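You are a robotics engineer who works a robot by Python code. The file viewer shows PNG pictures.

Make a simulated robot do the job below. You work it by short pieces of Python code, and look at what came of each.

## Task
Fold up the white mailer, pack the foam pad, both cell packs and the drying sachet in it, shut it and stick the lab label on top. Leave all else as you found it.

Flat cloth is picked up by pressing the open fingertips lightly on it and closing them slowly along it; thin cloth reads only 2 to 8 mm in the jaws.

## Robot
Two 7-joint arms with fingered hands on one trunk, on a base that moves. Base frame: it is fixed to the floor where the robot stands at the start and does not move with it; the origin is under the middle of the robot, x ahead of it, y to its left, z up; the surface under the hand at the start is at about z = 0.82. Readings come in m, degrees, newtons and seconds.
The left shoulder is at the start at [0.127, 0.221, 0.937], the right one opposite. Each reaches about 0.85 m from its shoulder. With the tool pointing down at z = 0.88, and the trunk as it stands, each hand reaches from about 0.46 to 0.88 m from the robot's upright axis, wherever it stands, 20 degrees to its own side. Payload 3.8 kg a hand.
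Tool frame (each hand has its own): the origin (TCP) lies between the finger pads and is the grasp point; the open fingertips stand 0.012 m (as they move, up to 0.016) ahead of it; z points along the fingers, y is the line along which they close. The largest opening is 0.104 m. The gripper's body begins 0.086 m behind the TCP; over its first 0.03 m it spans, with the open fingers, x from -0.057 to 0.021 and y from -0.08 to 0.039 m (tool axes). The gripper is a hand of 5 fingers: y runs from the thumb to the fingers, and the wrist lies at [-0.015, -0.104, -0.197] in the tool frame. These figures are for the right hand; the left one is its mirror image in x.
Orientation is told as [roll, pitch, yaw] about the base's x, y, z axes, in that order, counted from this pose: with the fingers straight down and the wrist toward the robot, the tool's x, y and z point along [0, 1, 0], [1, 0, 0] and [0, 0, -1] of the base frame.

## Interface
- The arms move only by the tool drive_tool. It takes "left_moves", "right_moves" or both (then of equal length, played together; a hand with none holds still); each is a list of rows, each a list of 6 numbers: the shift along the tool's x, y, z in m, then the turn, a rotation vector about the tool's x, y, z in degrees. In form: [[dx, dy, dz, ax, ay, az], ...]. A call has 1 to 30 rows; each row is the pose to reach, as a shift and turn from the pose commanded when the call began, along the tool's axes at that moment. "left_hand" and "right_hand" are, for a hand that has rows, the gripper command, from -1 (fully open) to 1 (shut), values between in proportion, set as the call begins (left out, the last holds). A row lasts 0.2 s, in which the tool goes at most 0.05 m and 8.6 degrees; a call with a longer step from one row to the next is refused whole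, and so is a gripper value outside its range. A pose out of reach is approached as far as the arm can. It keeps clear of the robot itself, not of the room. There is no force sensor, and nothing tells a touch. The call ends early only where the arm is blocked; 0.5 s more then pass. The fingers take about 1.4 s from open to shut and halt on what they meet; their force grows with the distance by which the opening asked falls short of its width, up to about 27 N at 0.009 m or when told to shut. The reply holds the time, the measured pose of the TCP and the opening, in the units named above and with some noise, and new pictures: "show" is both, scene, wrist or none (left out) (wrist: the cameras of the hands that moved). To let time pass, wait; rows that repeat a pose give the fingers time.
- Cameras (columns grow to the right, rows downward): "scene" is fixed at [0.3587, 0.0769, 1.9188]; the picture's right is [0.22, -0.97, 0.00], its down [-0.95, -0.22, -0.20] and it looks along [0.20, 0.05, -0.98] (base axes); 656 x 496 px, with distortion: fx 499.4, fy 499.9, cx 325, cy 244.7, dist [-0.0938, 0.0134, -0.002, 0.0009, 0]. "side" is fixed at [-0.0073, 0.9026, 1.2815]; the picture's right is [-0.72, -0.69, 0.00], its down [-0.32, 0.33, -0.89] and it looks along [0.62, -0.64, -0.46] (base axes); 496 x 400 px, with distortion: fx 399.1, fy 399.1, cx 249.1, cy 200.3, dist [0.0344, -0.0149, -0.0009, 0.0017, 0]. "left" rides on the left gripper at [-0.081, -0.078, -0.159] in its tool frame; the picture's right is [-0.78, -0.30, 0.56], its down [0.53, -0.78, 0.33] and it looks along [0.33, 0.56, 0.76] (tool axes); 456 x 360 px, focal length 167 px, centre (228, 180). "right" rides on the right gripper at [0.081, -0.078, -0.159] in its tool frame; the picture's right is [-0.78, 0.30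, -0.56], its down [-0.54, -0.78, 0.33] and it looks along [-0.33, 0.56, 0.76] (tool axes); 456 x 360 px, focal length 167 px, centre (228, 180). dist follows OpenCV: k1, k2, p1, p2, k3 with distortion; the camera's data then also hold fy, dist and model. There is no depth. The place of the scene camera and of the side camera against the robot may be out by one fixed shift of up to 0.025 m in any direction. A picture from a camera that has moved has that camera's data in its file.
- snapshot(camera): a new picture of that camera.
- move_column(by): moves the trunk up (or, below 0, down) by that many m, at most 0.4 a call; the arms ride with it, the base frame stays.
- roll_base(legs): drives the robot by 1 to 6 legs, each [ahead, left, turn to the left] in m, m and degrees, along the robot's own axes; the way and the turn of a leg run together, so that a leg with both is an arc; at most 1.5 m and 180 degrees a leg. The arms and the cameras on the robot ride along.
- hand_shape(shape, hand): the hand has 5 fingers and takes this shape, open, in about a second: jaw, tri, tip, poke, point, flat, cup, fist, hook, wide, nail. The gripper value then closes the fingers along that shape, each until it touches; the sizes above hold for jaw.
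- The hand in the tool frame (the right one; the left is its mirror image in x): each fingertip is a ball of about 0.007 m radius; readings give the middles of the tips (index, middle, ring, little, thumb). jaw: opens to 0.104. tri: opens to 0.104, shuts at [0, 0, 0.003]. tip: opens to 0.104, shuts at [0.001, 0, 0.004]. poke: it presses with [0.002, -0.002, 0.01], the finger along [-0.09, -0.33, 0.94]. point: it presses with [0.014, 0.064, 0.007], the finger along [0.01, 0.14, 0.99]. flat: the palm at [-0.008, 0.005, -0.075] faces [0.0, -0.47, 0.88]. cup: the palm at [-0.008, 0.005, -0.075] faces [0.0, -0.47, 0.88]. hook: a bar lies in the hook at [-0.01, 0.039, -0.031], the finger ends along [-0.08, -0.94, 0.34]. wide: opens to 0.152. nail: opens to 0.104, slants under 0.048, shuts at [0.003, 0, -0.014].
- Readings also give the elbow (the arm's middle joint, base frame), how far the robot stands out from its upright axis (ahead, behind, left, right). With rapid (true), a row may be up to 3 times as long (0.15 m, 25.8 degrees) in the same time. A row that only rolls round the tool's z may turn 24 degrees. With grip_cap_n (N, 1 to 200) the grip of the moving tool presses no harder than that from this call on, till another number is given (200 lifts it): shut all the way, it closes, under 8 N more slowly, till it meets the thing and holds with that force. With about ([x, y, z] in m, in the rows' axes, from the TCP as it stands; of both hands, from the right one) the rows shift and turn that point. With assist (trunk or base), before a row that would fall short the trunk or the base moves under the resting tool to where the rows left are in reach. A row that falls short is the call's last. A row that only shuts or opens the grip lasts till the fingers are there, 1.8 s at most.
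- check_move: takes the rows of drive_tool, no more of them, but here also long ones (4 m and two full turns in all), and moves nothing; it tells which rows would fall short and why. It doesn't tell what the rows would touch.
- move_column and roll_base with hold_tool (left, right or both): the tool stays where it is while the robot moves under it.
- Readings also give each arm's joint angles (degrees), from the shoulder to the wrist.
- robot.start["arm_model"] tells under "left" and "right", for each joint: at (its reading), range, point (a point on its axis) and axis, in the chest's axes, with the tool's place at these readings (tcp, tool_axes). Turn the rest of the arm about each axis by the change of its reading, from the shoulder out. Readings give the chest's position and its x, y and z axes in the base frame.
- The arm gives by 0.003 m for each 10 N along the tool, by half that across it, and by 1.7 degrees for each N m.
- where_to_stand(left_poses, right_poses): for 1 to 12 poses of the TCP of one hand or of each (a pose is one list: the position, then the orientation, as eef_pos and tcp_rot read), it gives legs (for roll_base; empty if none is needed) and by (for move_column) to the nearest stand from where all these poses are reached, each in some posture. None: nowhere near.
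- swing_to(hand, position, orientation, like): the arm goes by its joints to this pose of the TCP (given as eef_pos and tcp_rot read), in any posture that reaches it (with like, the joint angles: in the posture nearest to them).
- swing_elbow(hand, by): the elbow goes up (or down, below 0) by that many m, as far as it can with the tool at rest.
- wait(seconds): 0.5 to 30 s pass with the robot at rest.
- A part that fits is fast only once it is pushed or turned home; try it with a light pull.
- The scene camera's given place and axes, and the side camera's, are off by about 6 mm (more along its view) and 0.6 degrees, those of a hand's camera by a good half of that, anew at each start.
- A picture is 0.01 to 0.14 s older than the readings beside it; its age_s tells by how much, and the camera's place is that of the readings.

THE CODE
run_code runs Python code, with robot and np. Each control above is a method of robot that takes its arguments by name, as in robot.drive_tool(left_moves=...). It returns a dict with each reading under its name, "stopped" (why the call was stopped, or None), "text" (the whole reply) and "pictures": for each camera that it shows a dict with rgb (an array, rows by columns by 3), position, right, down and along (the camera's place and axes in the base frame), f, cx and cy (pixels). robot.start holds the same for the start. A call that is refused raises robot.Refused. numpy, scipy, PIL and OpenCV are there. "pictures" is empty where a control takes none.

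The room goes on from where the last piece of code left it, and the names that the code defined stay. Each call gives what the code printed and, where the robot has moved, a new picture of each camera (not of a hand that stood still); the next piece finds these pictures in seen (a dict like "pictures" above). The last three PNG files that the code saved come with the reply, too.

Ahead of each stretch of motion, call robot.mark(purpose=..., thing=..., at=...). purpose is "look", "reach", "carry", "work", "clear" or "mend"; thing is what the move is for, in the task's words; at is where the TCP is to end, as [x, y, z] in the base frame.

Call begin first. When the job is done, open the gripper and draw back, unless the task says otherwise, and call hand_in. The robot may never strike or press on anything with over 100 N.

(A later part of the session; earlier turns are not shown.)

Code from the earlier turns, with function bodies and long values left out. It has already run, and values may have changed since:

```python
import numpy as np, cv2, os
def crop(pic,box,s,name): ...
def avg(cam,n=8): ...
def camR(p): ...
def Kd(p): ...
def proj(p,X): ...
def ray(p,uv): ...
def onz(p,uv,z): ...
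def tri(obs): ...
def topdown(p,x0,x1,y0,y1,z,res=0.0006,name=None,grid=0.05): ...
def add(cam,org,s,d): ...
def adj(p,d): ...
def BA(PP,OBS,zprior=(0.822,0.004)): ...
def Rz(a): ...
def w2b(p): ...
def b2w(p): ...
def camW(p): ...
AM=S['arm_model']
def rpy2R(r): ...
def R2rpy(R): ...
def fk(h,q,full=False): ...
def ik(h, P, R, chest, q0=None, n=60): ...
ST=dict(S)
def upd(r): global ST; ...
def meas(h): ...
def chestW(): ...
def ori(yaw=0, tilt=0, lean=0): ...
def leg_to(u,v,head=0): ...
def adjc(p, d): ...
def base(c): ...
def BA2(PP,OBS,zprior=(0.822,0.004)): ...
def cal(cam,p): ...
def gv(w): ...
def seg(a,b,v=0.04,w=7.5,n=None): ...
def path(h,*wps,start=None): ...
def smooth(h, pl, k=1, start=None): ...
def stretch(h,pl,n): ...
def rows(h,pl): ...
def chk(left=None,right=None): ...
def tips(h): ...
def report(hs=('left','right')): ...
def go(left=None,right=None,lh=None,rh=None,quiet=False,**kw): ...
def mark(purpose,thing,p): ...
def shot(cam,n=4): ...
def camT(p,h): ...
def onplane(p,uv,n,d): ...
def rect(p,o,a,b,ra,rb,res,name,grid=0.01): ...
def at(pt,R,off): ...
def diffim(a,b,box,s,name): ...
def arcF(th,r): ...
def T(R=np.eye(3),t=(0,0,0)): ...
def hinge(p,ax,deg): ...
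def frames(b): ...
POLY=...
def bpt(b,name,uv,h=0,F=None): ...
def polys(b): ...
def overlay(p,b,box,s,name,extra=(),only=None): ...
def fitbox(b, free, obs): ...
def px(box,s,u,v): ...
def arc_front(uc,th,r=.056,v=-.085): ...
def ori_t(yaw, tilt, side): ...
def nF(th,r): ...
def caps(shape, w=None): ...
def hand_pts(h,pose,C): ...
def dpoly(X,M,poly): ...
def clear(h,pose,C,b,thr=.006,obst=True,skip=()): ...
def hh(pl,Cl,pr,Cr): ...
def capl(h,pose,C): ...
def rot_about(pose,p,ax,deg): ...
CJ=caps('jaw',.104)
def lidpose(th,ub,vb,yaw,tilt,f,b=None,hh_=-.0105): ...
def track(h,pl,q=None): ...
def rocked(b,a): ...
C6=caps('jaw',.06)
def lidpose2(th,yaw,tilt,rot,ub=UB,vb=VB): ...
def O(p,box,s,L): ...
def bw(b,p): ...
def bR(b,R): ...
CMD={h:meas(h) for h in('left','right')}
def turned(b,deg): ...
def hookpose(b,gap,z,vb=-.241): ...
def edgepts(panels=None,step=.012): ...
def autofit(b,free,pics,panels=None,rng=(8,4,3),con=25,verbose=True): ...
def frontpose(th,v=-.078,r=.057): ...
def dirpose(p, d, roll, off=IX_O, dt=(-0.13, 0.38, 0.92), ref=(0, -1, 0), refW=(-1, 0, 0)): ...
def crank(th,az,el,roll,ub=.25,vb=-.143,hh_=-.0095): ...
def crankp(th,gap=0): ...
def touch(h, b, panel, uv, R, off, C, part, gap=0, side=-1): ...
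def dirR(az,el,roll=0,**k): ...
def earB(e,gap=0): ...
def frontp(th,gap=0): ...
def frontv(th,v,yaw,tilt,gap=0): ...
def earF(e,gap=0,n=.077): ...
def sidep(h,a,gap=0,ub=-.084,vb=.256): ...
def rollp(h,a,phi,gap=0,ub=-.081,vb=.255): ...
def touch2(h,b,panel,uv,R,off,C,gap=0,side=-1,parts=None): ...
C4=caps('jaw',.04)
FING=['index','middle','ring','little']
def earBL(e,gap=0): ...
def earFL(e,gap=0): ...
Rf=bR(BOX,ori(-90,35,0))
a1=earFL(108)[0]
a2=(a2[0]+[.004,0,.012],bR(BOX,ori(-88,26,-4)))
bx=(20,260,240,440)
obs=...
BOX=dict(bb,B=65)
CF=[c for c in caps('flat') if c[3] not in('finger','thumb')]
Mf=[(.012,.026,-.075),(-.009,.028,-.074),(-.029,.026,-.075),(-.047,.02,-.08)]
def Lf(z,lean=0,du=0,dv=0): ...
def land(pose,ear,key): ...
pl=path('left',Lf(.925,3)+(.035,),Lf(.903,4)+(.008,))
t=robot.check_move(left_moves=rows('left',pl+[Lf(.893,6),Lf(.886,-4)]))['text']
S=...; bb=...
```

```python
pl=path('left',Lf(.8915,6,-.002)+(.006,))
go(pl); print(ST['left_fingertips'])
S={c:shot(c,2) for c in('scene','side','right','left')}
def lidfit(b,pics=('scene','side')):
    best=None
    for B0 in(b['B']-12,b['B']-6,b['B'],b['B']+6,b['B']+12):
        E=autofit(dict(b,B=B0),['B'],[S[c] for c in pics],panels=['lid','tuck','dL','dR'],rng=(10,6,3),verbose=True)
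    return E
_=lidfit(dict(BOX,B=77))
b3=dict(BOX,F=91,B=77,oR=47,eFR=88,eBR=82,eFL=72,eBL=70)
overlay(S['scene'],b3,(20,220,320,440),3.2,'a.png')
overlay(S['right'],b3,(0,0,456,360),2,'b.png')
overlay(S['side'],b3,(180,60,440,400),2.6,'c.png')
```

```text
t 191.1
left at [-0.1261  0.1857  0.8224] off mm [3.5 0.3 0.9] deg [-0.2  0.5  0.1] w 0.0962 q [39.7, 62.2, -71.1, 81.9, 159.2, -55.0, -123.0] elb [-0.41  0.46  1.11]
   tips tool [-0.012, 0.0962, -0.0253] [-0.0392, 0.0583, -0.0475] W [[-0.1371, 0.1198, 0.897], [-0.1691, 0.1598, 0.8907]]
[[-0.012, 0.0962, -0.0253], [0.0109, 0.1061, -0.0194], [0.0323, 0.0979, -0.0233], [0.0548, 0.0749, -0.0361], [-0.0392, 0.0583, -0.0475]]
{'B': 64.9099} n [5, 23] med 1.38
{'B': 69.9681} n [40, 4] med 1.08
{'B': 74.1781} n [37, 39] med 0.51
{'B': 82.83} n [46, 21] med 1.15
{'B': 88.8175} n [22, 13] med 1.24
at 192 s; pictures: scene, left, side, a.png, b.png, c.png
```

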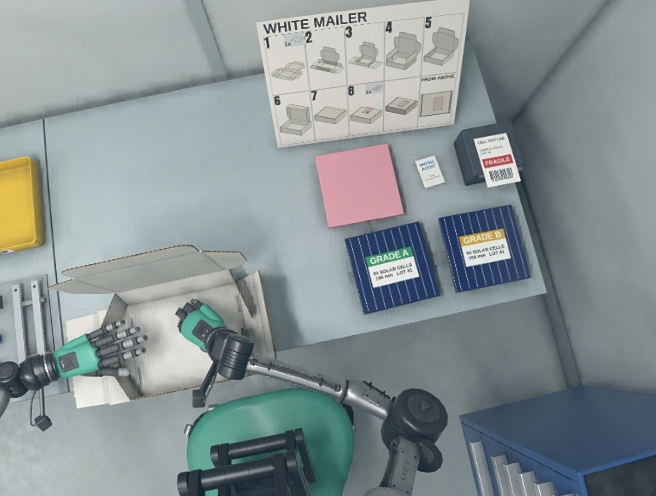

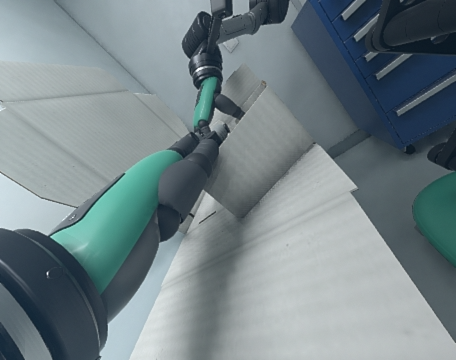

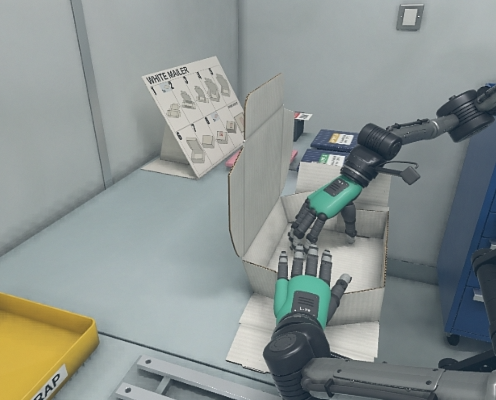

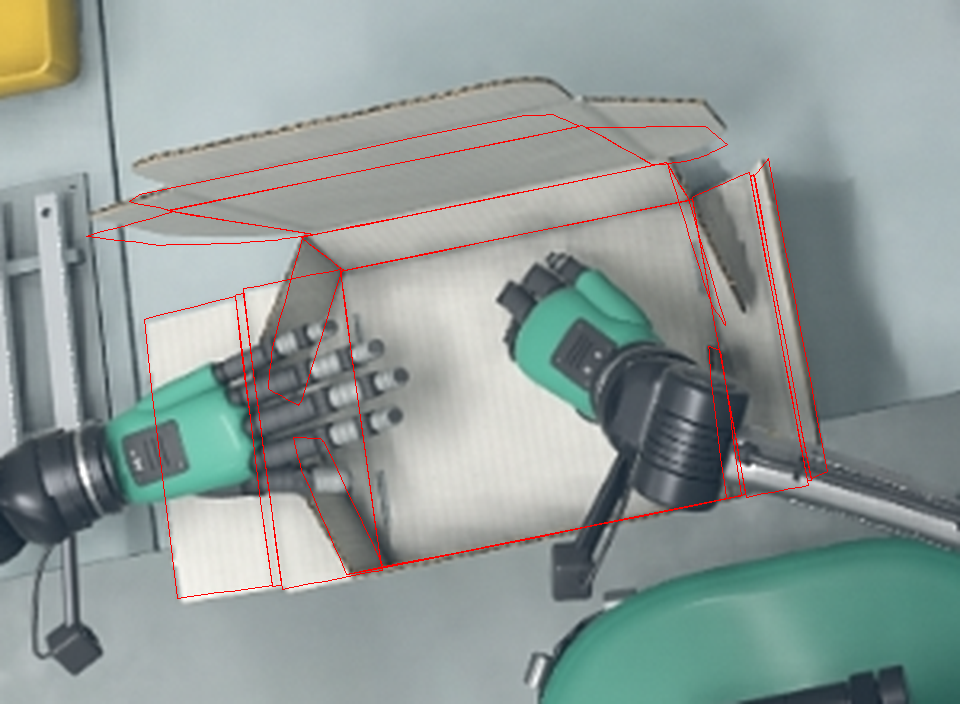

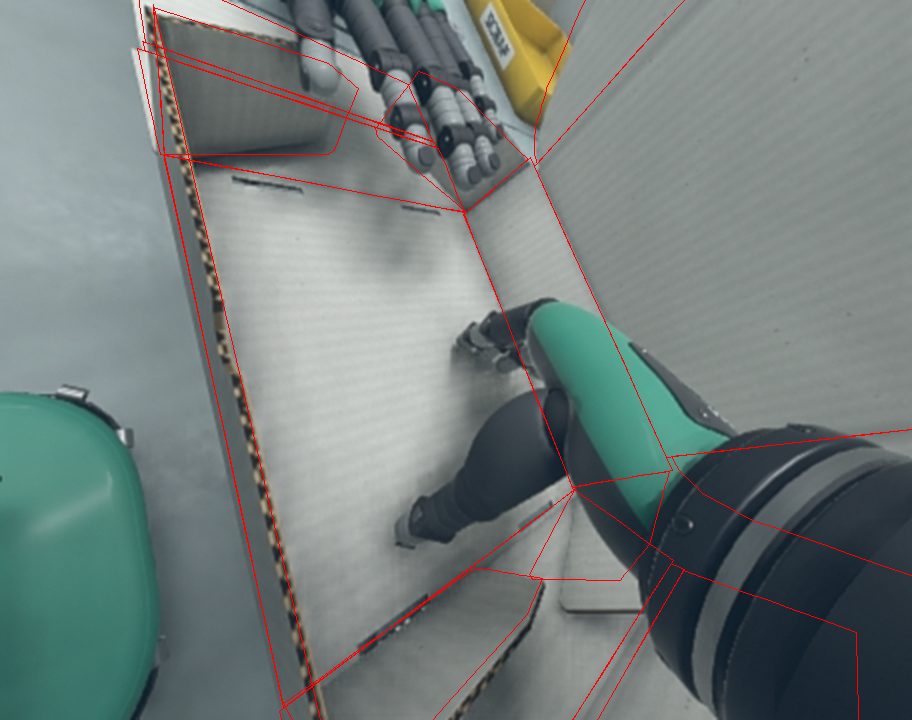

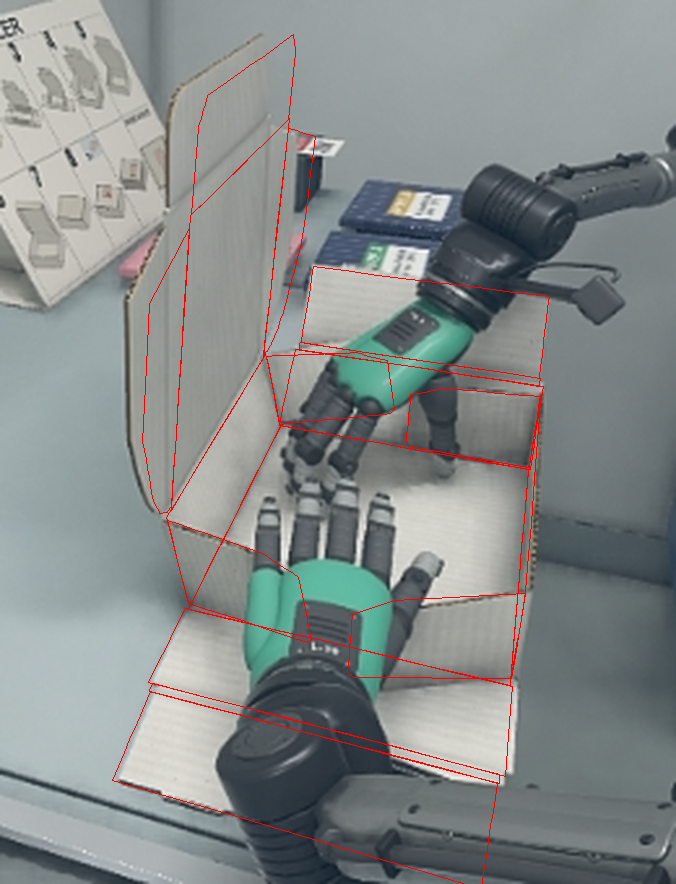

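```python
BOX=dict(b3,B=75,F=90,eBR=74,eFR=89,eFL=66,eBL=66)
bb=autofit(BOX,['u','v','yaw','B','lid'],[S['scene'],S['side']],panels=['lid','tuck','dL','dR','iL','oL'],rng=(6,4,3)); BOX=bb
def jroll(h,a,phi,tilt,gap=0,vb=.252,w=.06,**k):
    s=1 if h=='left' else -1; n='L' if s>0 else 'R'
    b=dict(BOX,**{'o'+n:a,'s'+n:phi*.5,'i'+n:phi*.5},**k)
    if a>70: b['eF'+n]=b['eB'+n]=90
    return touch2(h,b,'i'+n,(-.002,s*vb),bR(BOX,ori(-s*90,tilt)),np.array([.011*s,w/2+.007,.004]),caps('jaw',w),gap,parts=FING),b
SEQ=[(47,28,26,.008),(47,28,26,0),(60,29,25,0),(75,30,22,0),(88,32,18,0),(91,48,14,0),(91,66,10,0),(91,84,6,0),(90,102,3,0),(90,120,0,0),(90,135,0,0)]
q=ST['right_joint angles']
for a,phi,tl,g in SEQ:
    p,b=jroll('right',a,phi,tl,g,B=78 if phi<60 else 90); q,er,m,elb=ik('right',p[0],p[1],chestW(),q)
    print(a,phi,p[0].round(3),round(er,4),round(m),clear('right',p,C6,b,.012),hh(meas('left'),CF,p,C6))
r0=jroll('right',47,28,26,.008)[0]; pm=CMD['right']
pr=smooth('right',path('right',(pm[0]+[0,0,.05],pm[1]),(np.array([-.135,-.04,.965]),bR(BOX,ori(62,4))),(np.array([r0[0][0],r0[0][1]+.045,.975]),bR(BOX,ori(82,12))),(r0[0]+[0,-.006,.04],bR(BOX,ori(90,22))),r0),1)
for i,p in enumerate(pr): print(i,p[0].round(3),clear('right',p,CJ if i<3 else C6,BOX,.012))
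chk(right=pr+[jroll('right',*s)[0] for s in SEQ[2:]])
```

```text
{'u': -0.1308, 'v': 0.0432, 'yaw': 0.5774, 'B': 73.5247, 'lid': 16.5851} n [57, 62] med 0.27
47 28 [-0.141 -0.209  0.907] 0.0 34 {'middle/iR': 9} (269, 'middle', 'middle')
47 28 [-0.141 -0.201  0.909] 0.0 34 {'ring/iR': 6, 'middle/iR': 1, 'index/iR': 5} (262, 'middle', 'middle')
60 29 [-0.142 -0.171  0.927] 0.0 38 {'ring/iR': 6, 'middle/iR': 2, 'index/iR': 5} (235, 'middle', 'middle')
75 30 [-0.142 -0.133  0.937] 0.0 39 {'ring/iR': 4, 'middle/iR': 1, 'index/iR': 2, 'little/iR': 11} (200, 'middle', 'middle')
88 32 [-0.142 -0.103  0.939] 0.0 36 {'ring/iR': 4, 'middle/iR': 1, 'index/iR': 1} (170, 'middle', 'middle')
91 48 [-0.143 -0.083  0.933] 0.0 35 {'ring/iR': 5, 'middle/iR': 1, 'index/iR': 1} (147, 'middle', 'middle')
91 66 [-0.143 -0.072  0.923] 0.0 35 {'wrist/dR': 8, 'ring/iR': 5, 'middle/iR': 1, 'index/iR': 1} (130, 'middle', 'middle')
91 84 [-0.143 -0.064  0.911] 0.0 36 {'wrist/dR': 6, 'ring/iR': 5, 'middle/iR': 1, 'index/iR': 1} (116, 'middle', 'middle')
90 102 [-0.143 -0.063  0.897] 0.0 37 {'wrist/dR': 5, 'thumb/oR': 7, 'thumb/sR': 7, 'ring/iR': 5, 'middle/iR': 1, 'index/iR': 1} (110, 'middle', 'middle')
90 120 [-0.143 -0.065  0.882] 0.0 38 {'thumb/eFR': 12, 'wrist/dR': 6, 'thumb/oR': 9, 'ring/iR': 4, 'middle/iR': 1, 'index/iR': 1} (105, 'middle', 'middle')
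90 135 [-0.143 -0.07   0.869] 0.0 39 {'wrist/dR': 11, 'ring/iR': 4, 'middle/iR': 1, 'index/iR': 1} (109, 'middle', 'middle')
0 [-0.129 -0.003  0.852] {}
1 [-0.129 -0.006  0.878] {}
2 [-0.131 -0.015  0.906] {}
3 [-0.133 -0.028  0.936] {}
4 [-0.135 -0.045  0.958] {}
5 [-0.137 -0.071  0.968] {}
6 [-0.138 -0.102  0.97 ] {}
7 [-0.14  -0.133  0.972] {}
8 [-0.141 -0.163  0.971] {}
9 [-0.141 -0.19   0.961] {}
10 [-0.141 -0.208  0.945] {}
11 [-0.141 -0.212  0.927] {}
12 [-0.141 -0.209  0.907] {'middle/iR': 9}
right every row is in reach
right fingertips at the last pose, as now bent (base frame): [[0.308, 0.31, 0.867], [0.323, 0.317, 0.866], [0.337, 0.325, 0.87], [0.353, 0.329, 0.889], [0.364, 0.205, 0.869]]
at 194 s; pictures: scene, side
```

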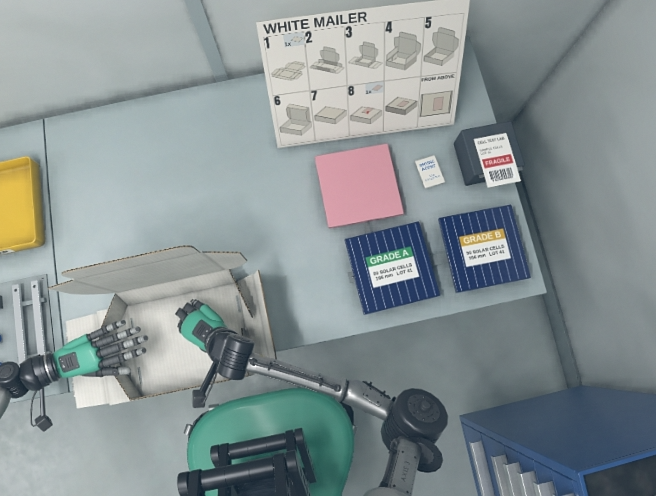

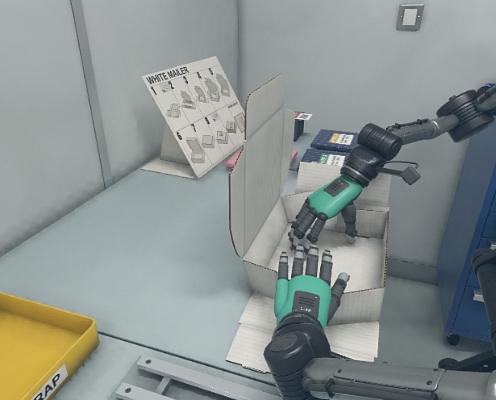

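```python
Lpin=(CMD['left'][0]+[0,0,-.005],CMD['left'][1])
mark('reach','white mailer',r0[0])
go([Lpin],[CMD['right']]+pr,rh=gv(.06)); print(ST['left_fingertips'])
S={c:shot(c,2) for c in('scene','side','right','left')}
bb=autofit(dict(BOX,B=79),['u','v','yaw','B','lid','F'],[S['scene'],S['side']],panels=['lid','tuck','dL','dR','iL','oL','F'],rng=(12,8,6,4,3))
overlay(S['scene'],bb,(20,220,320,440),3.2,'a.png')
overlay(S['right'],bb,(0,0,456,360),2,'b.png')
overlay(S['side'],bb,(180,60,440,400),2.6,'c.png')
```

```text
t 197.2
left at [-0.1261  0.1852  0.8214] off mm [ 3.5 -0.3  4.9] deg [-0.2  0.7  0.1] w 0.0962 q [39.5, 61.9, -71.1, 81.4, 158.9, -55.0, -122.9] elb [-0.41  0.46  1.11]
   tips tool [-0.012, 0.0962, -0.0253] [-0.0398, 0.0575, -0.0464] W [[-0.1367, 0.1191, 0.896], [-0.1693, 0.1591, 0.8885]]
right at [-0.141  -0.2083  0.9064] off mm [ 0.3  0.8 -0.6] deg [-0.  0.  0.] w 0.0593 q [22.3, 59.5, -31.5, 94.5, 124.1, -70.4, -87.2] elb [-0.44 -0.47  1.09]
   tips tool [0.0067, 0.0368, 0.0044] [-0.0001, -0.0376, 0.003] W [[-0.148, -0.1733, 0.9186], [-0.1405, -0.2408, 0.8872]]
[[-0.012, 0.0962, -0.0253], [0.0109, 0.1061, -0.0194], [0.0323, 0.0979, -0.0233], [0.0548, 0.0749, -0.0361], [-0.0398, 0.0575, -0.0464]]
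{'u': -0.1341, 'v': 0.042, 'yaw': -0.2741, 'B': 71.2972, 'lid': 30.044, 'F': 89.3095} n [80, 48] med 0.41
at 197 s; pictures: scene, right, side, a.png, b.png, c.png
```

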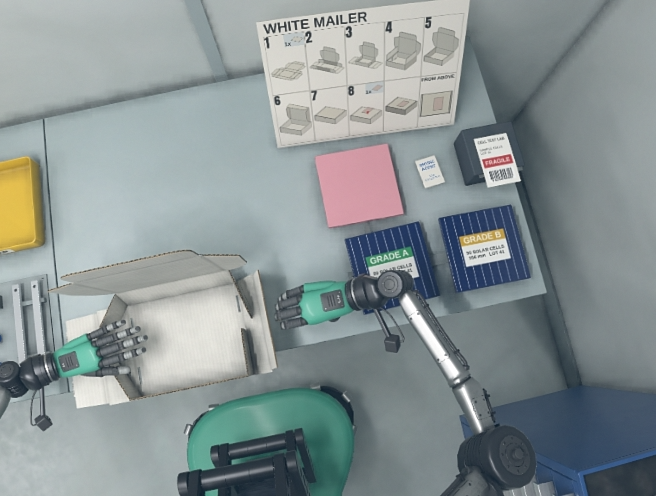

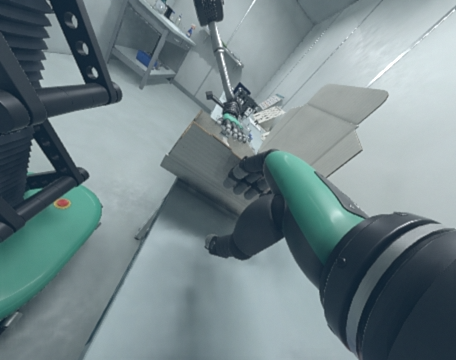

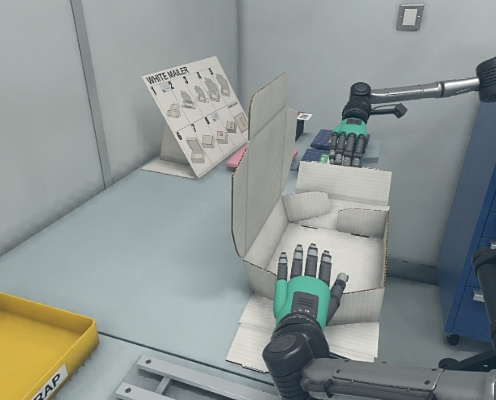

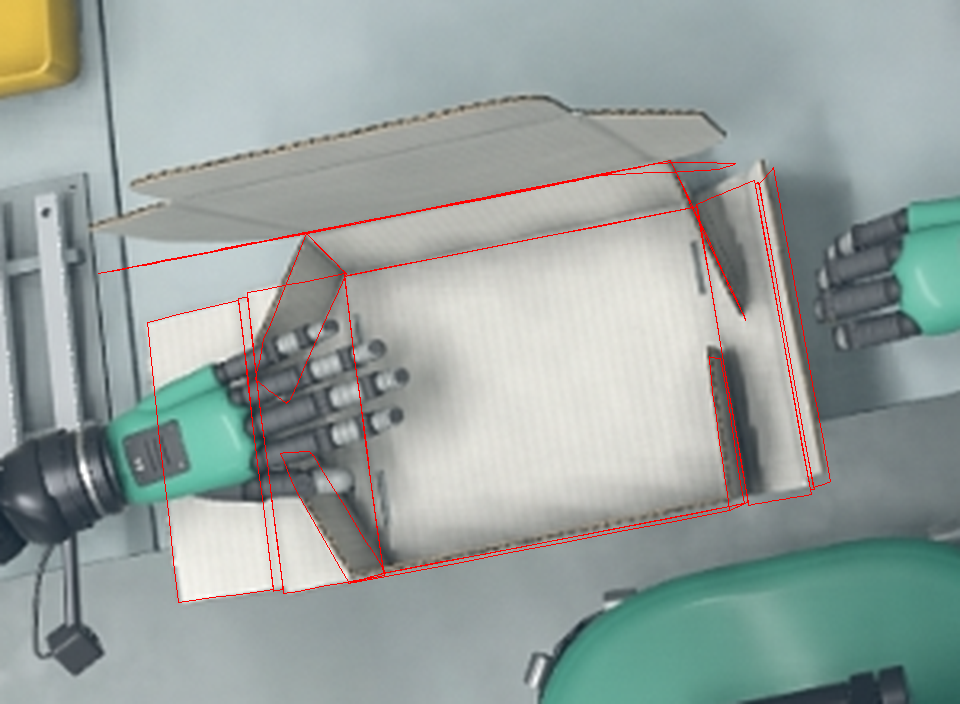

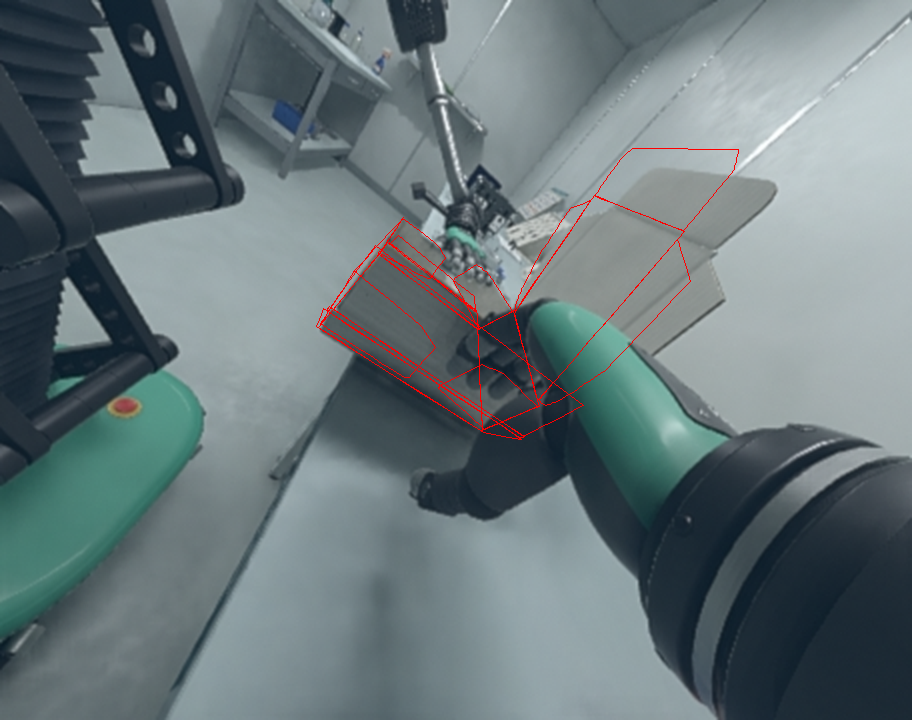

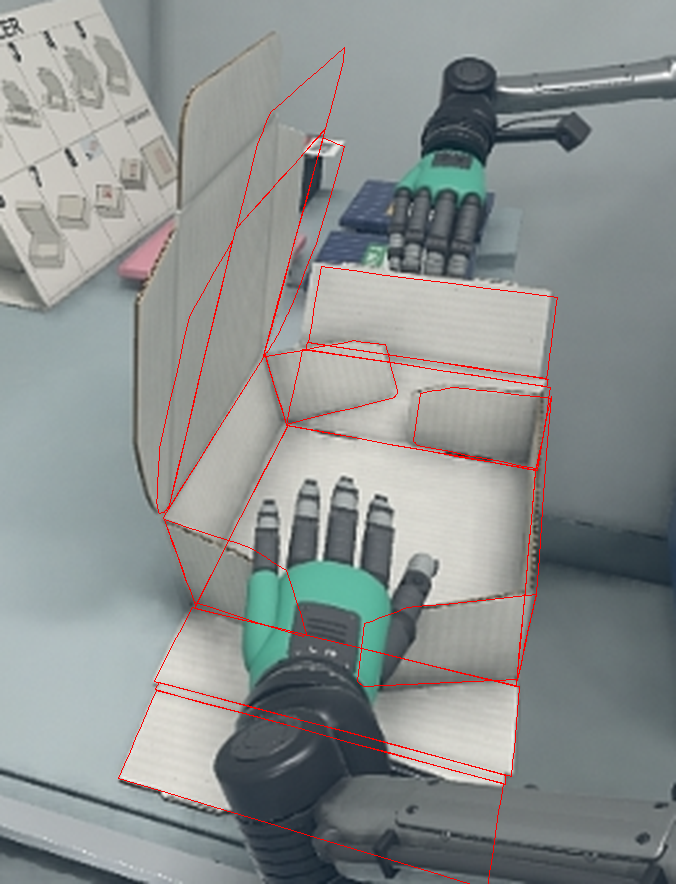

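```python
BOX.update(B=75,F=91)
pr=[jroll('right',*s)[0] for s in [(50,28,26),(62,29,24),(75,30,22),(86,32,18),(91,44,15)]]
mark('work','white mailer',jroll('right',90,135,0)[0][0])
go(right=pr); report(('left',))
S={c:shot(c,2) for c in('scene','side','right','left')}
b3=dict(BOX,oR=91,sR=21,iR=21,eFR=90,eBR=92)
overlay(S['scene'],b3,(20,220,320,440),3.2,'a.png')
overlay(S['right'],b3,(0,0,456,360),2,'b.png')
overlay(S['side'],b3,(240,130,420,290),5,'c.png')
```

```text
t 198.9
right at [-0.1409 -0.0873  0.9357] off mm [ 1.6 -1.   1.2] deg [0.1 0.  0. ] w 0.058 q [37.5, 50.4, -45.1, 108.5, 99.7, -63.1, -56.1] elb [-0.39 -0.44  1.08]
   tips tool [0.0058, 0.0348, 0.0034] [-0.0001, -0.0376, 0.003] W [[-0.1471, -0.0529, 0.9415], [-0.1405, -0.1229, 0.923]]
left at [-0.1258  0.185   0.8215] off mm [ 3.8 -0.4  5. ] deg [-0.2  0.7  0.1] w 0.0962 q [39.5, 62.0, -71.0, 81.6, 158.9, -55.0, -122.8] elb [-0.41  0.46  1.11]
   tips tool [-0.012, 0.0962, -0.0253] [-0.0391, 0.0563, -0.0472] W [[-0.1364, 0.119, 0.8961], [-0.1684, 0.1605, 0.8886]]
at 199 s; pictures: scene, right, side, a.png, b.png, c.png
```

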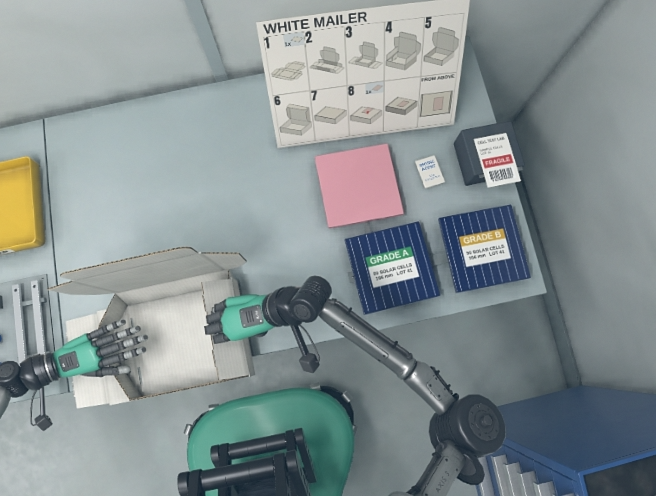

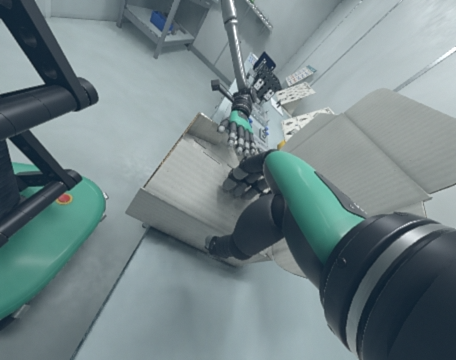

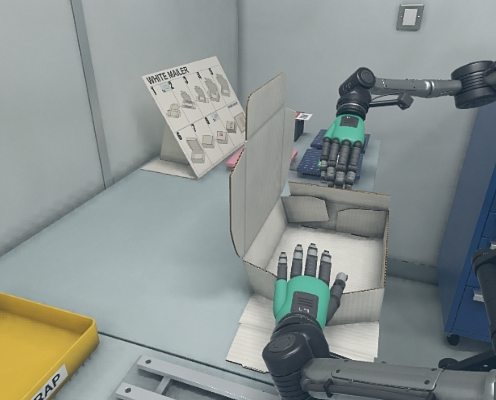

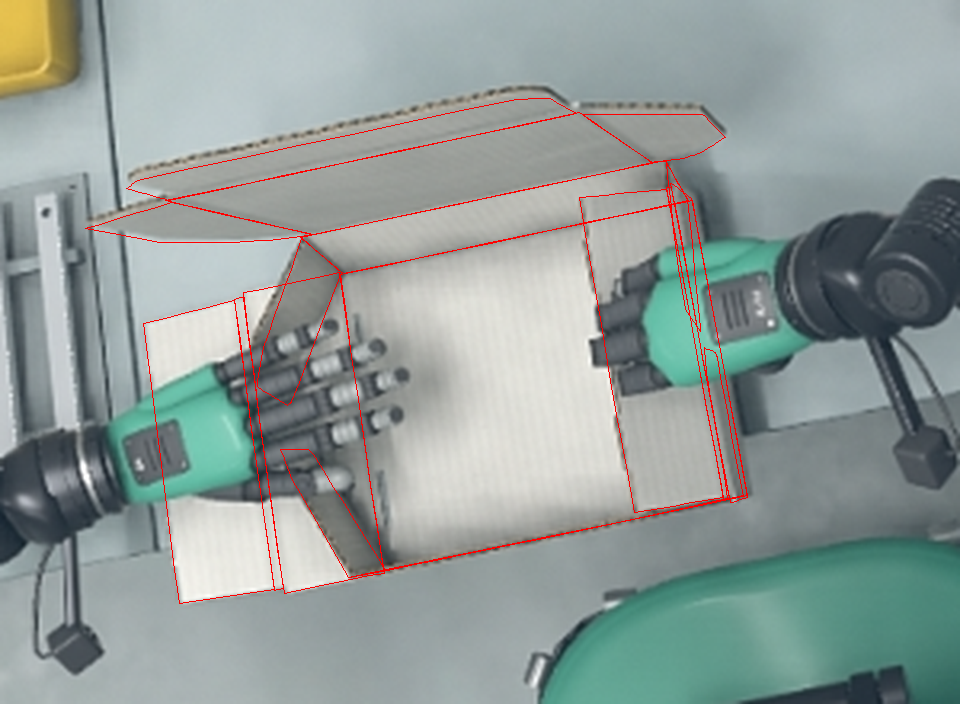

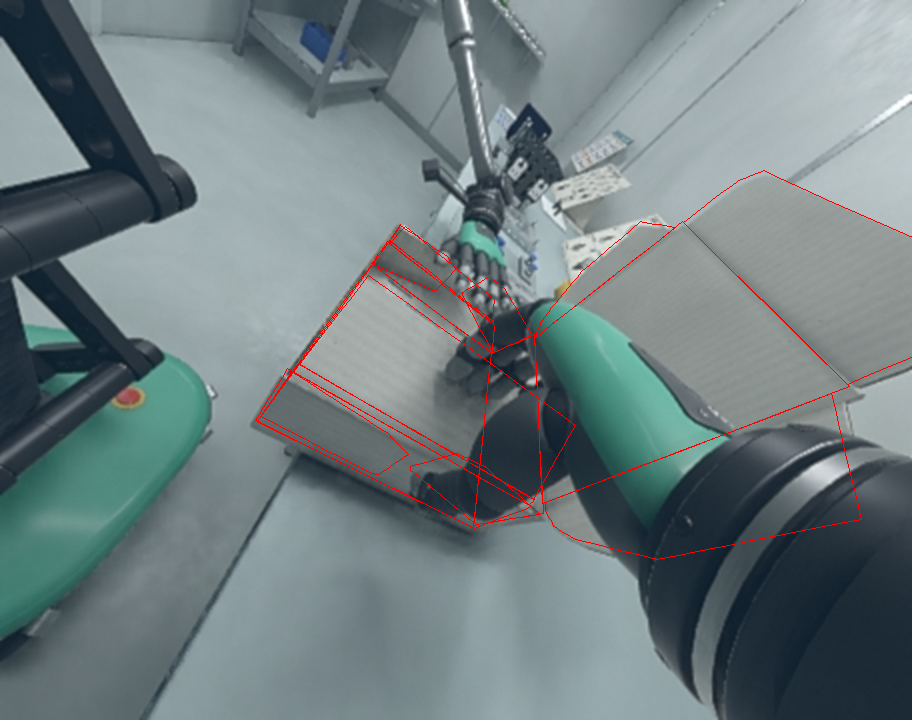

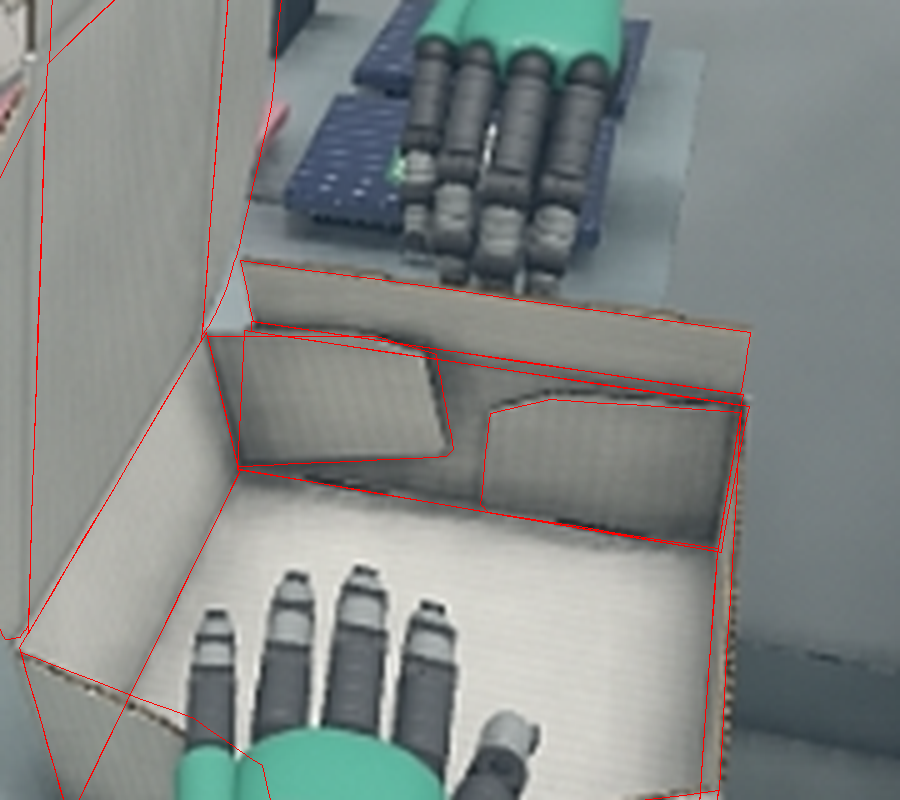

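```python
dL=np.array([np.cos(np.radians(-82.5)),np.sin(np.radians(-82.5)),0]); pT=np.array([-.173,.185,.880])
pl=[rot_about(CMD['left'],pT,dL,a) for a in(-4,-8,-9.5)]
pr=[CMD['right'],jroll('right',91,50,14)[0]]+[jroll('right',*s)[0] for s in [(91,64,10),(91,82,6),(90,100,3),(90,116,1)]]
go(pl,pr)
S={c:shot(c,2) for c in('scene','side','right','left')}
b3=dict(BOX,oR=91,sR=57,iR=57,eFR=90,eBR=90,B=89,lid=19)
overlay(S['scene'],b3,(20,220,320,440),3.2,'a.png')
overlay(S['right'],b3,(0,0,456,360),2,'b.png')
overlay(S['side'],b3,(240,130,420,290),5,'c.png')
```

```text
t 200.7
left at [-0.138   0.1831  0.8172] off mm [ 2.6 -0.9  7. ] deg [ 0.1 -0.1  0.3] w 0.0962 q [36.2, 59.8, -66.4, 79.1, 154.4, -58.7, -112.8] elb [-0.41  0.45  1.1 ]
   tips tool [-0.012, 0.0962, -0.0253] [-0.0349, 0.0579, -0.0469] W [[-0.1371, 0.1183, 0.8936], [-0.1657, 0.1587, 0.8907]]
right at [-0.1404 -0.0645  0.8875] off mm [ 2.3 -0.7  2.4] deg [ 0.4 -0.1  0. ] w 0.0593 q [44.1, 43.3, -56.3, 106.1, 82.4, -66.0, -44.6] elb [-0.35 -0.41  1.07]
   tips tool [0.0057, 0.036, 0.0037] [-0.0001, -0.0376, 0.003] W [[-0.1464, -0.0284, 0.8847], [-0.1399, -0.102, 0.8836]]
at 201 s; pictures: scene, right, left, side, a.png, b.png, c.png
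```

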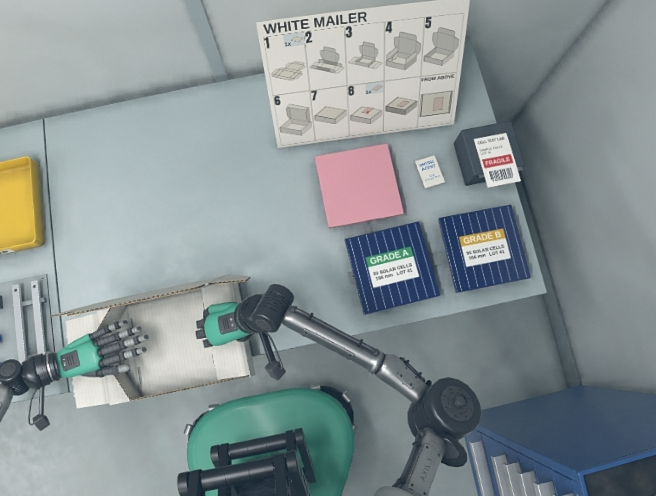

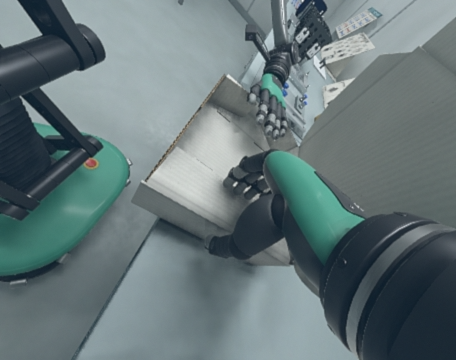

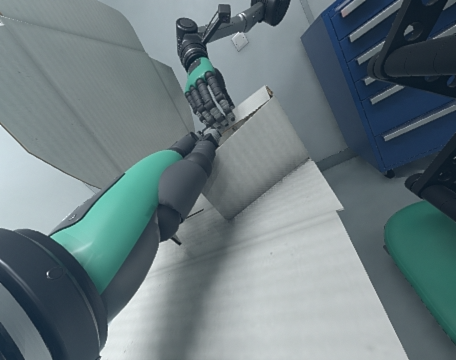

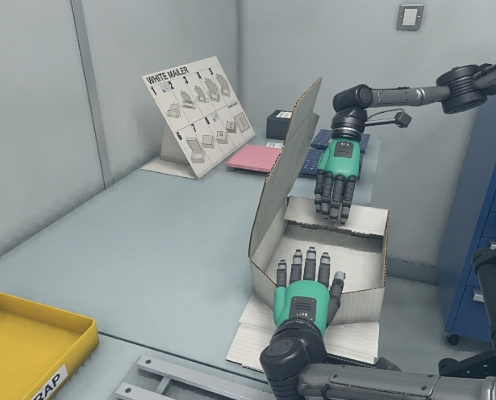

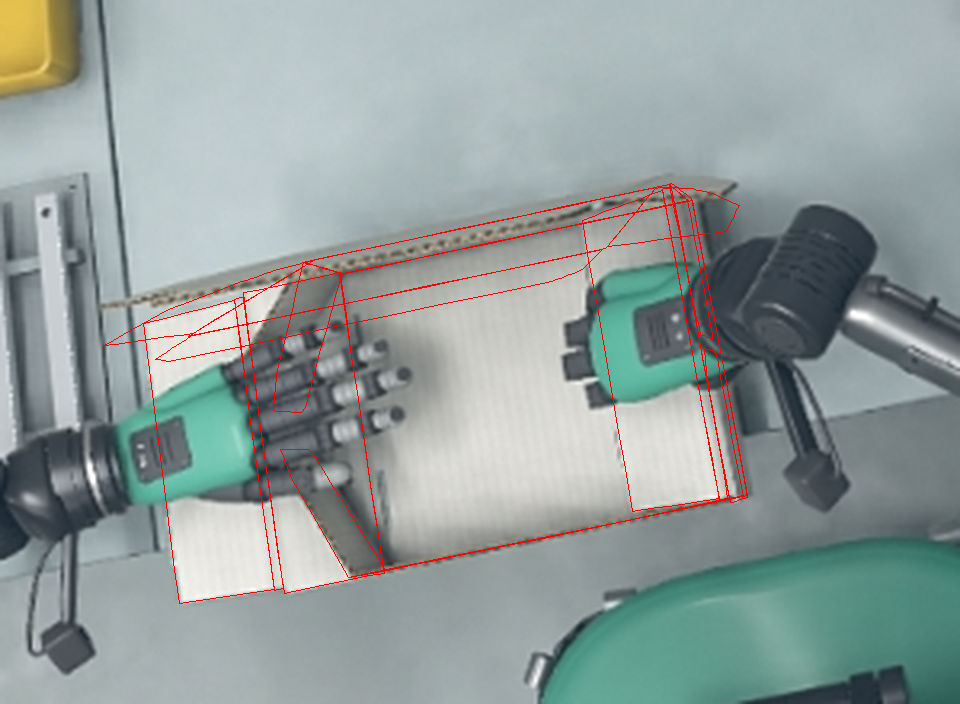

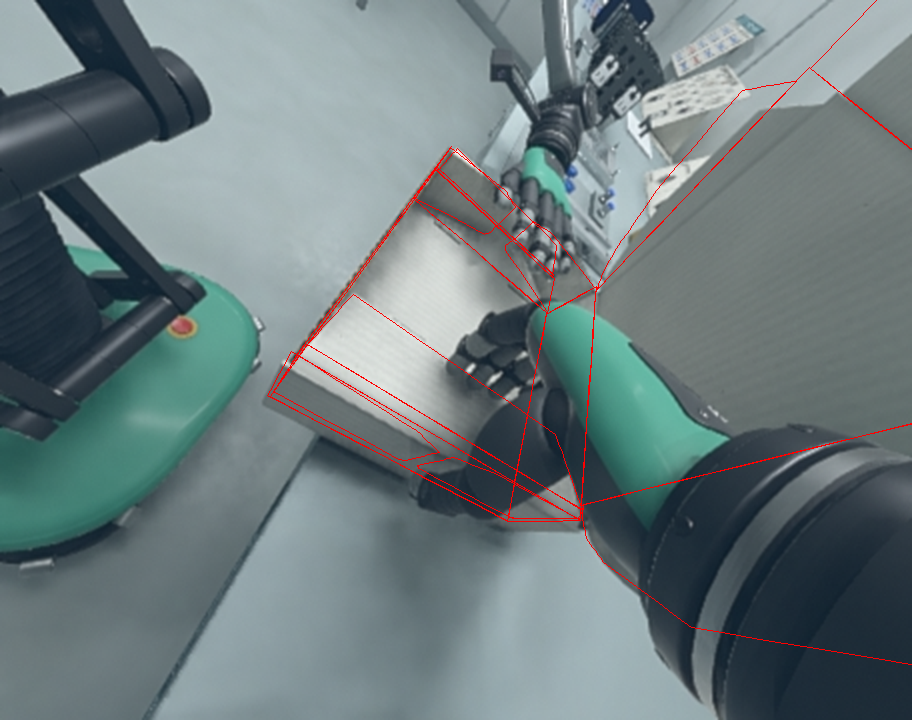

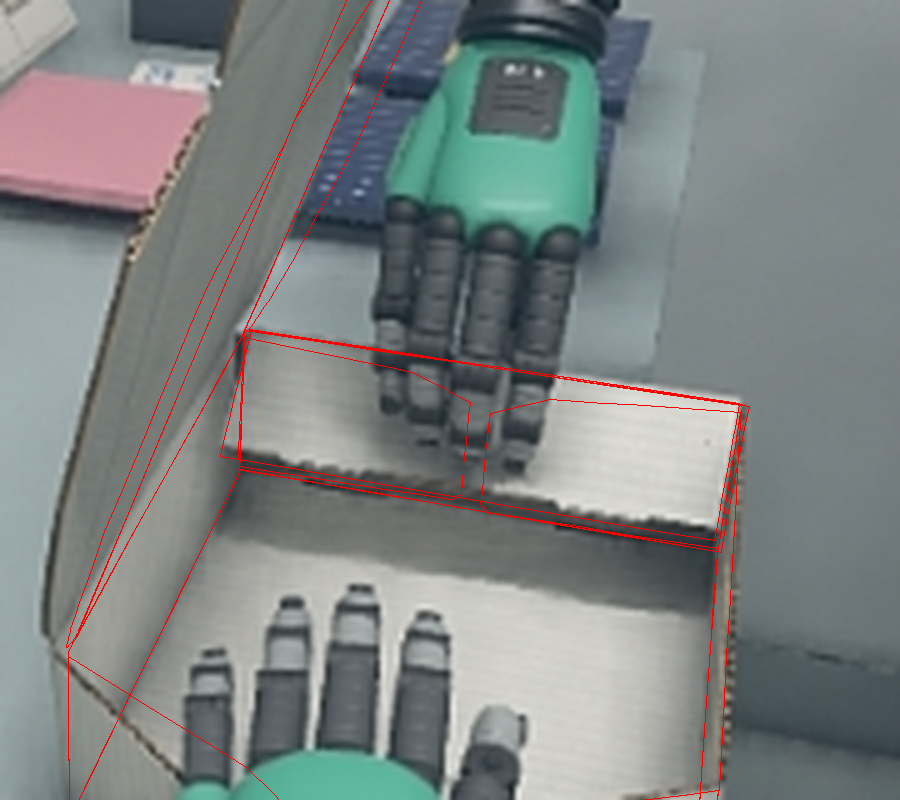

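```python
BOX.update(B=87,lid=19)
p1=jroll('right',90,130,-3)[0]
Rp=bR(BOX,ori(90,-8)); p2=(bw(BOX,(-.013,-.1165,.0305)),Rp); p3=(bw(BOX,(-.013,-.1215,.028)),Rp)
for p,phi,C in((p1,130,C6),(p2,143,C6),(p3,180,caps('jaw',.009))):
    print(p[0].round(4),clear('right',p,C,dict(BOX,oR=90,sR=phi/2,iR=phi/2,eFR=90,eBR=90),.012))
mark('work','white mailer',p3[0])
go(right=path('right',p1,p2+(.012,)),quiet=True)
go(right=[p3]*5,rh=1,grip_cap_n=9); print(ST['right_fingertips'])
S={c:shot(c,2) for c in('scene','side','right','left')}
b3=dict(BOX,oR=90,sR=90,iR=90,eFR=90,eBR=90)
crop(S['scene'],(180,260,300,400),6,'a.png')
overlay(S['right'],b3,(100,120,340,300),4,'b.png',only=('oR','sR','F','base'))
crop(S['side'],(260,160,420,280),6,'c.png')
```

```text
[-0.1427 -0.0677  0.8754] {'wrist/dR': 10, 'ring/iR': 4, 'middle/iR': 1, 'index/iR': 1}
[-0.1426 -0.0734  0.852 ] {'wrist/dR': 10, 'ring/iR': -6, 'middle/iR': -7, 'index/iR': -7, 'little/iR': 5}
[-0.1426 -0.0784  0.8495] {'thumb/eBR': 11, 'ring/eBR': 5, 'middle/eBR': 7, 'little/eBR': 9, 'thumb/eFR': 0, 'middle/eFR': 5, 'index/eFR': 5, 'wrist/dR': 12, 'thumb/oR': -2, 'middle/oR': 7, 'index/oR': 7, 'little/oR': 12, 'ring/oR': 8, 'thumb/sR': 5, 'thumb/iR': 6, 'middle/iR': -1, 'index/iR': -1, 'little/iR': 3, 'ring/iR': -1}
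t 203.7
right at [-0.1406 -0.0773  0.8495] off mm [2.  1.2 0. ] deg [0.1 0.  0.2] w 0.0523 q [45.6, 41.0, -61.4, 103.7, 73.9, -69.1, -41.1] elb [-0.34 -0.4   1.07]
   tips tool [0.0055, 0.0433, 0.0042] [-0.0002, -0.0244, 0.0027] W [[-0.1466, -0.035, 0.8394], [-0.14, -0.1018, 0.8502]]
[[0.0055, 0.0433, 0.0042], [-0.0121, 0.0376, 0.0042], [-0.0271, 0.0349, 0.0001], [-0.0429, 0.023, -0.012], [-0.0002, -0.0244, 0.0027]]
at 204 s; pictures: scene, right, side, a.png, b.png, c.png
```

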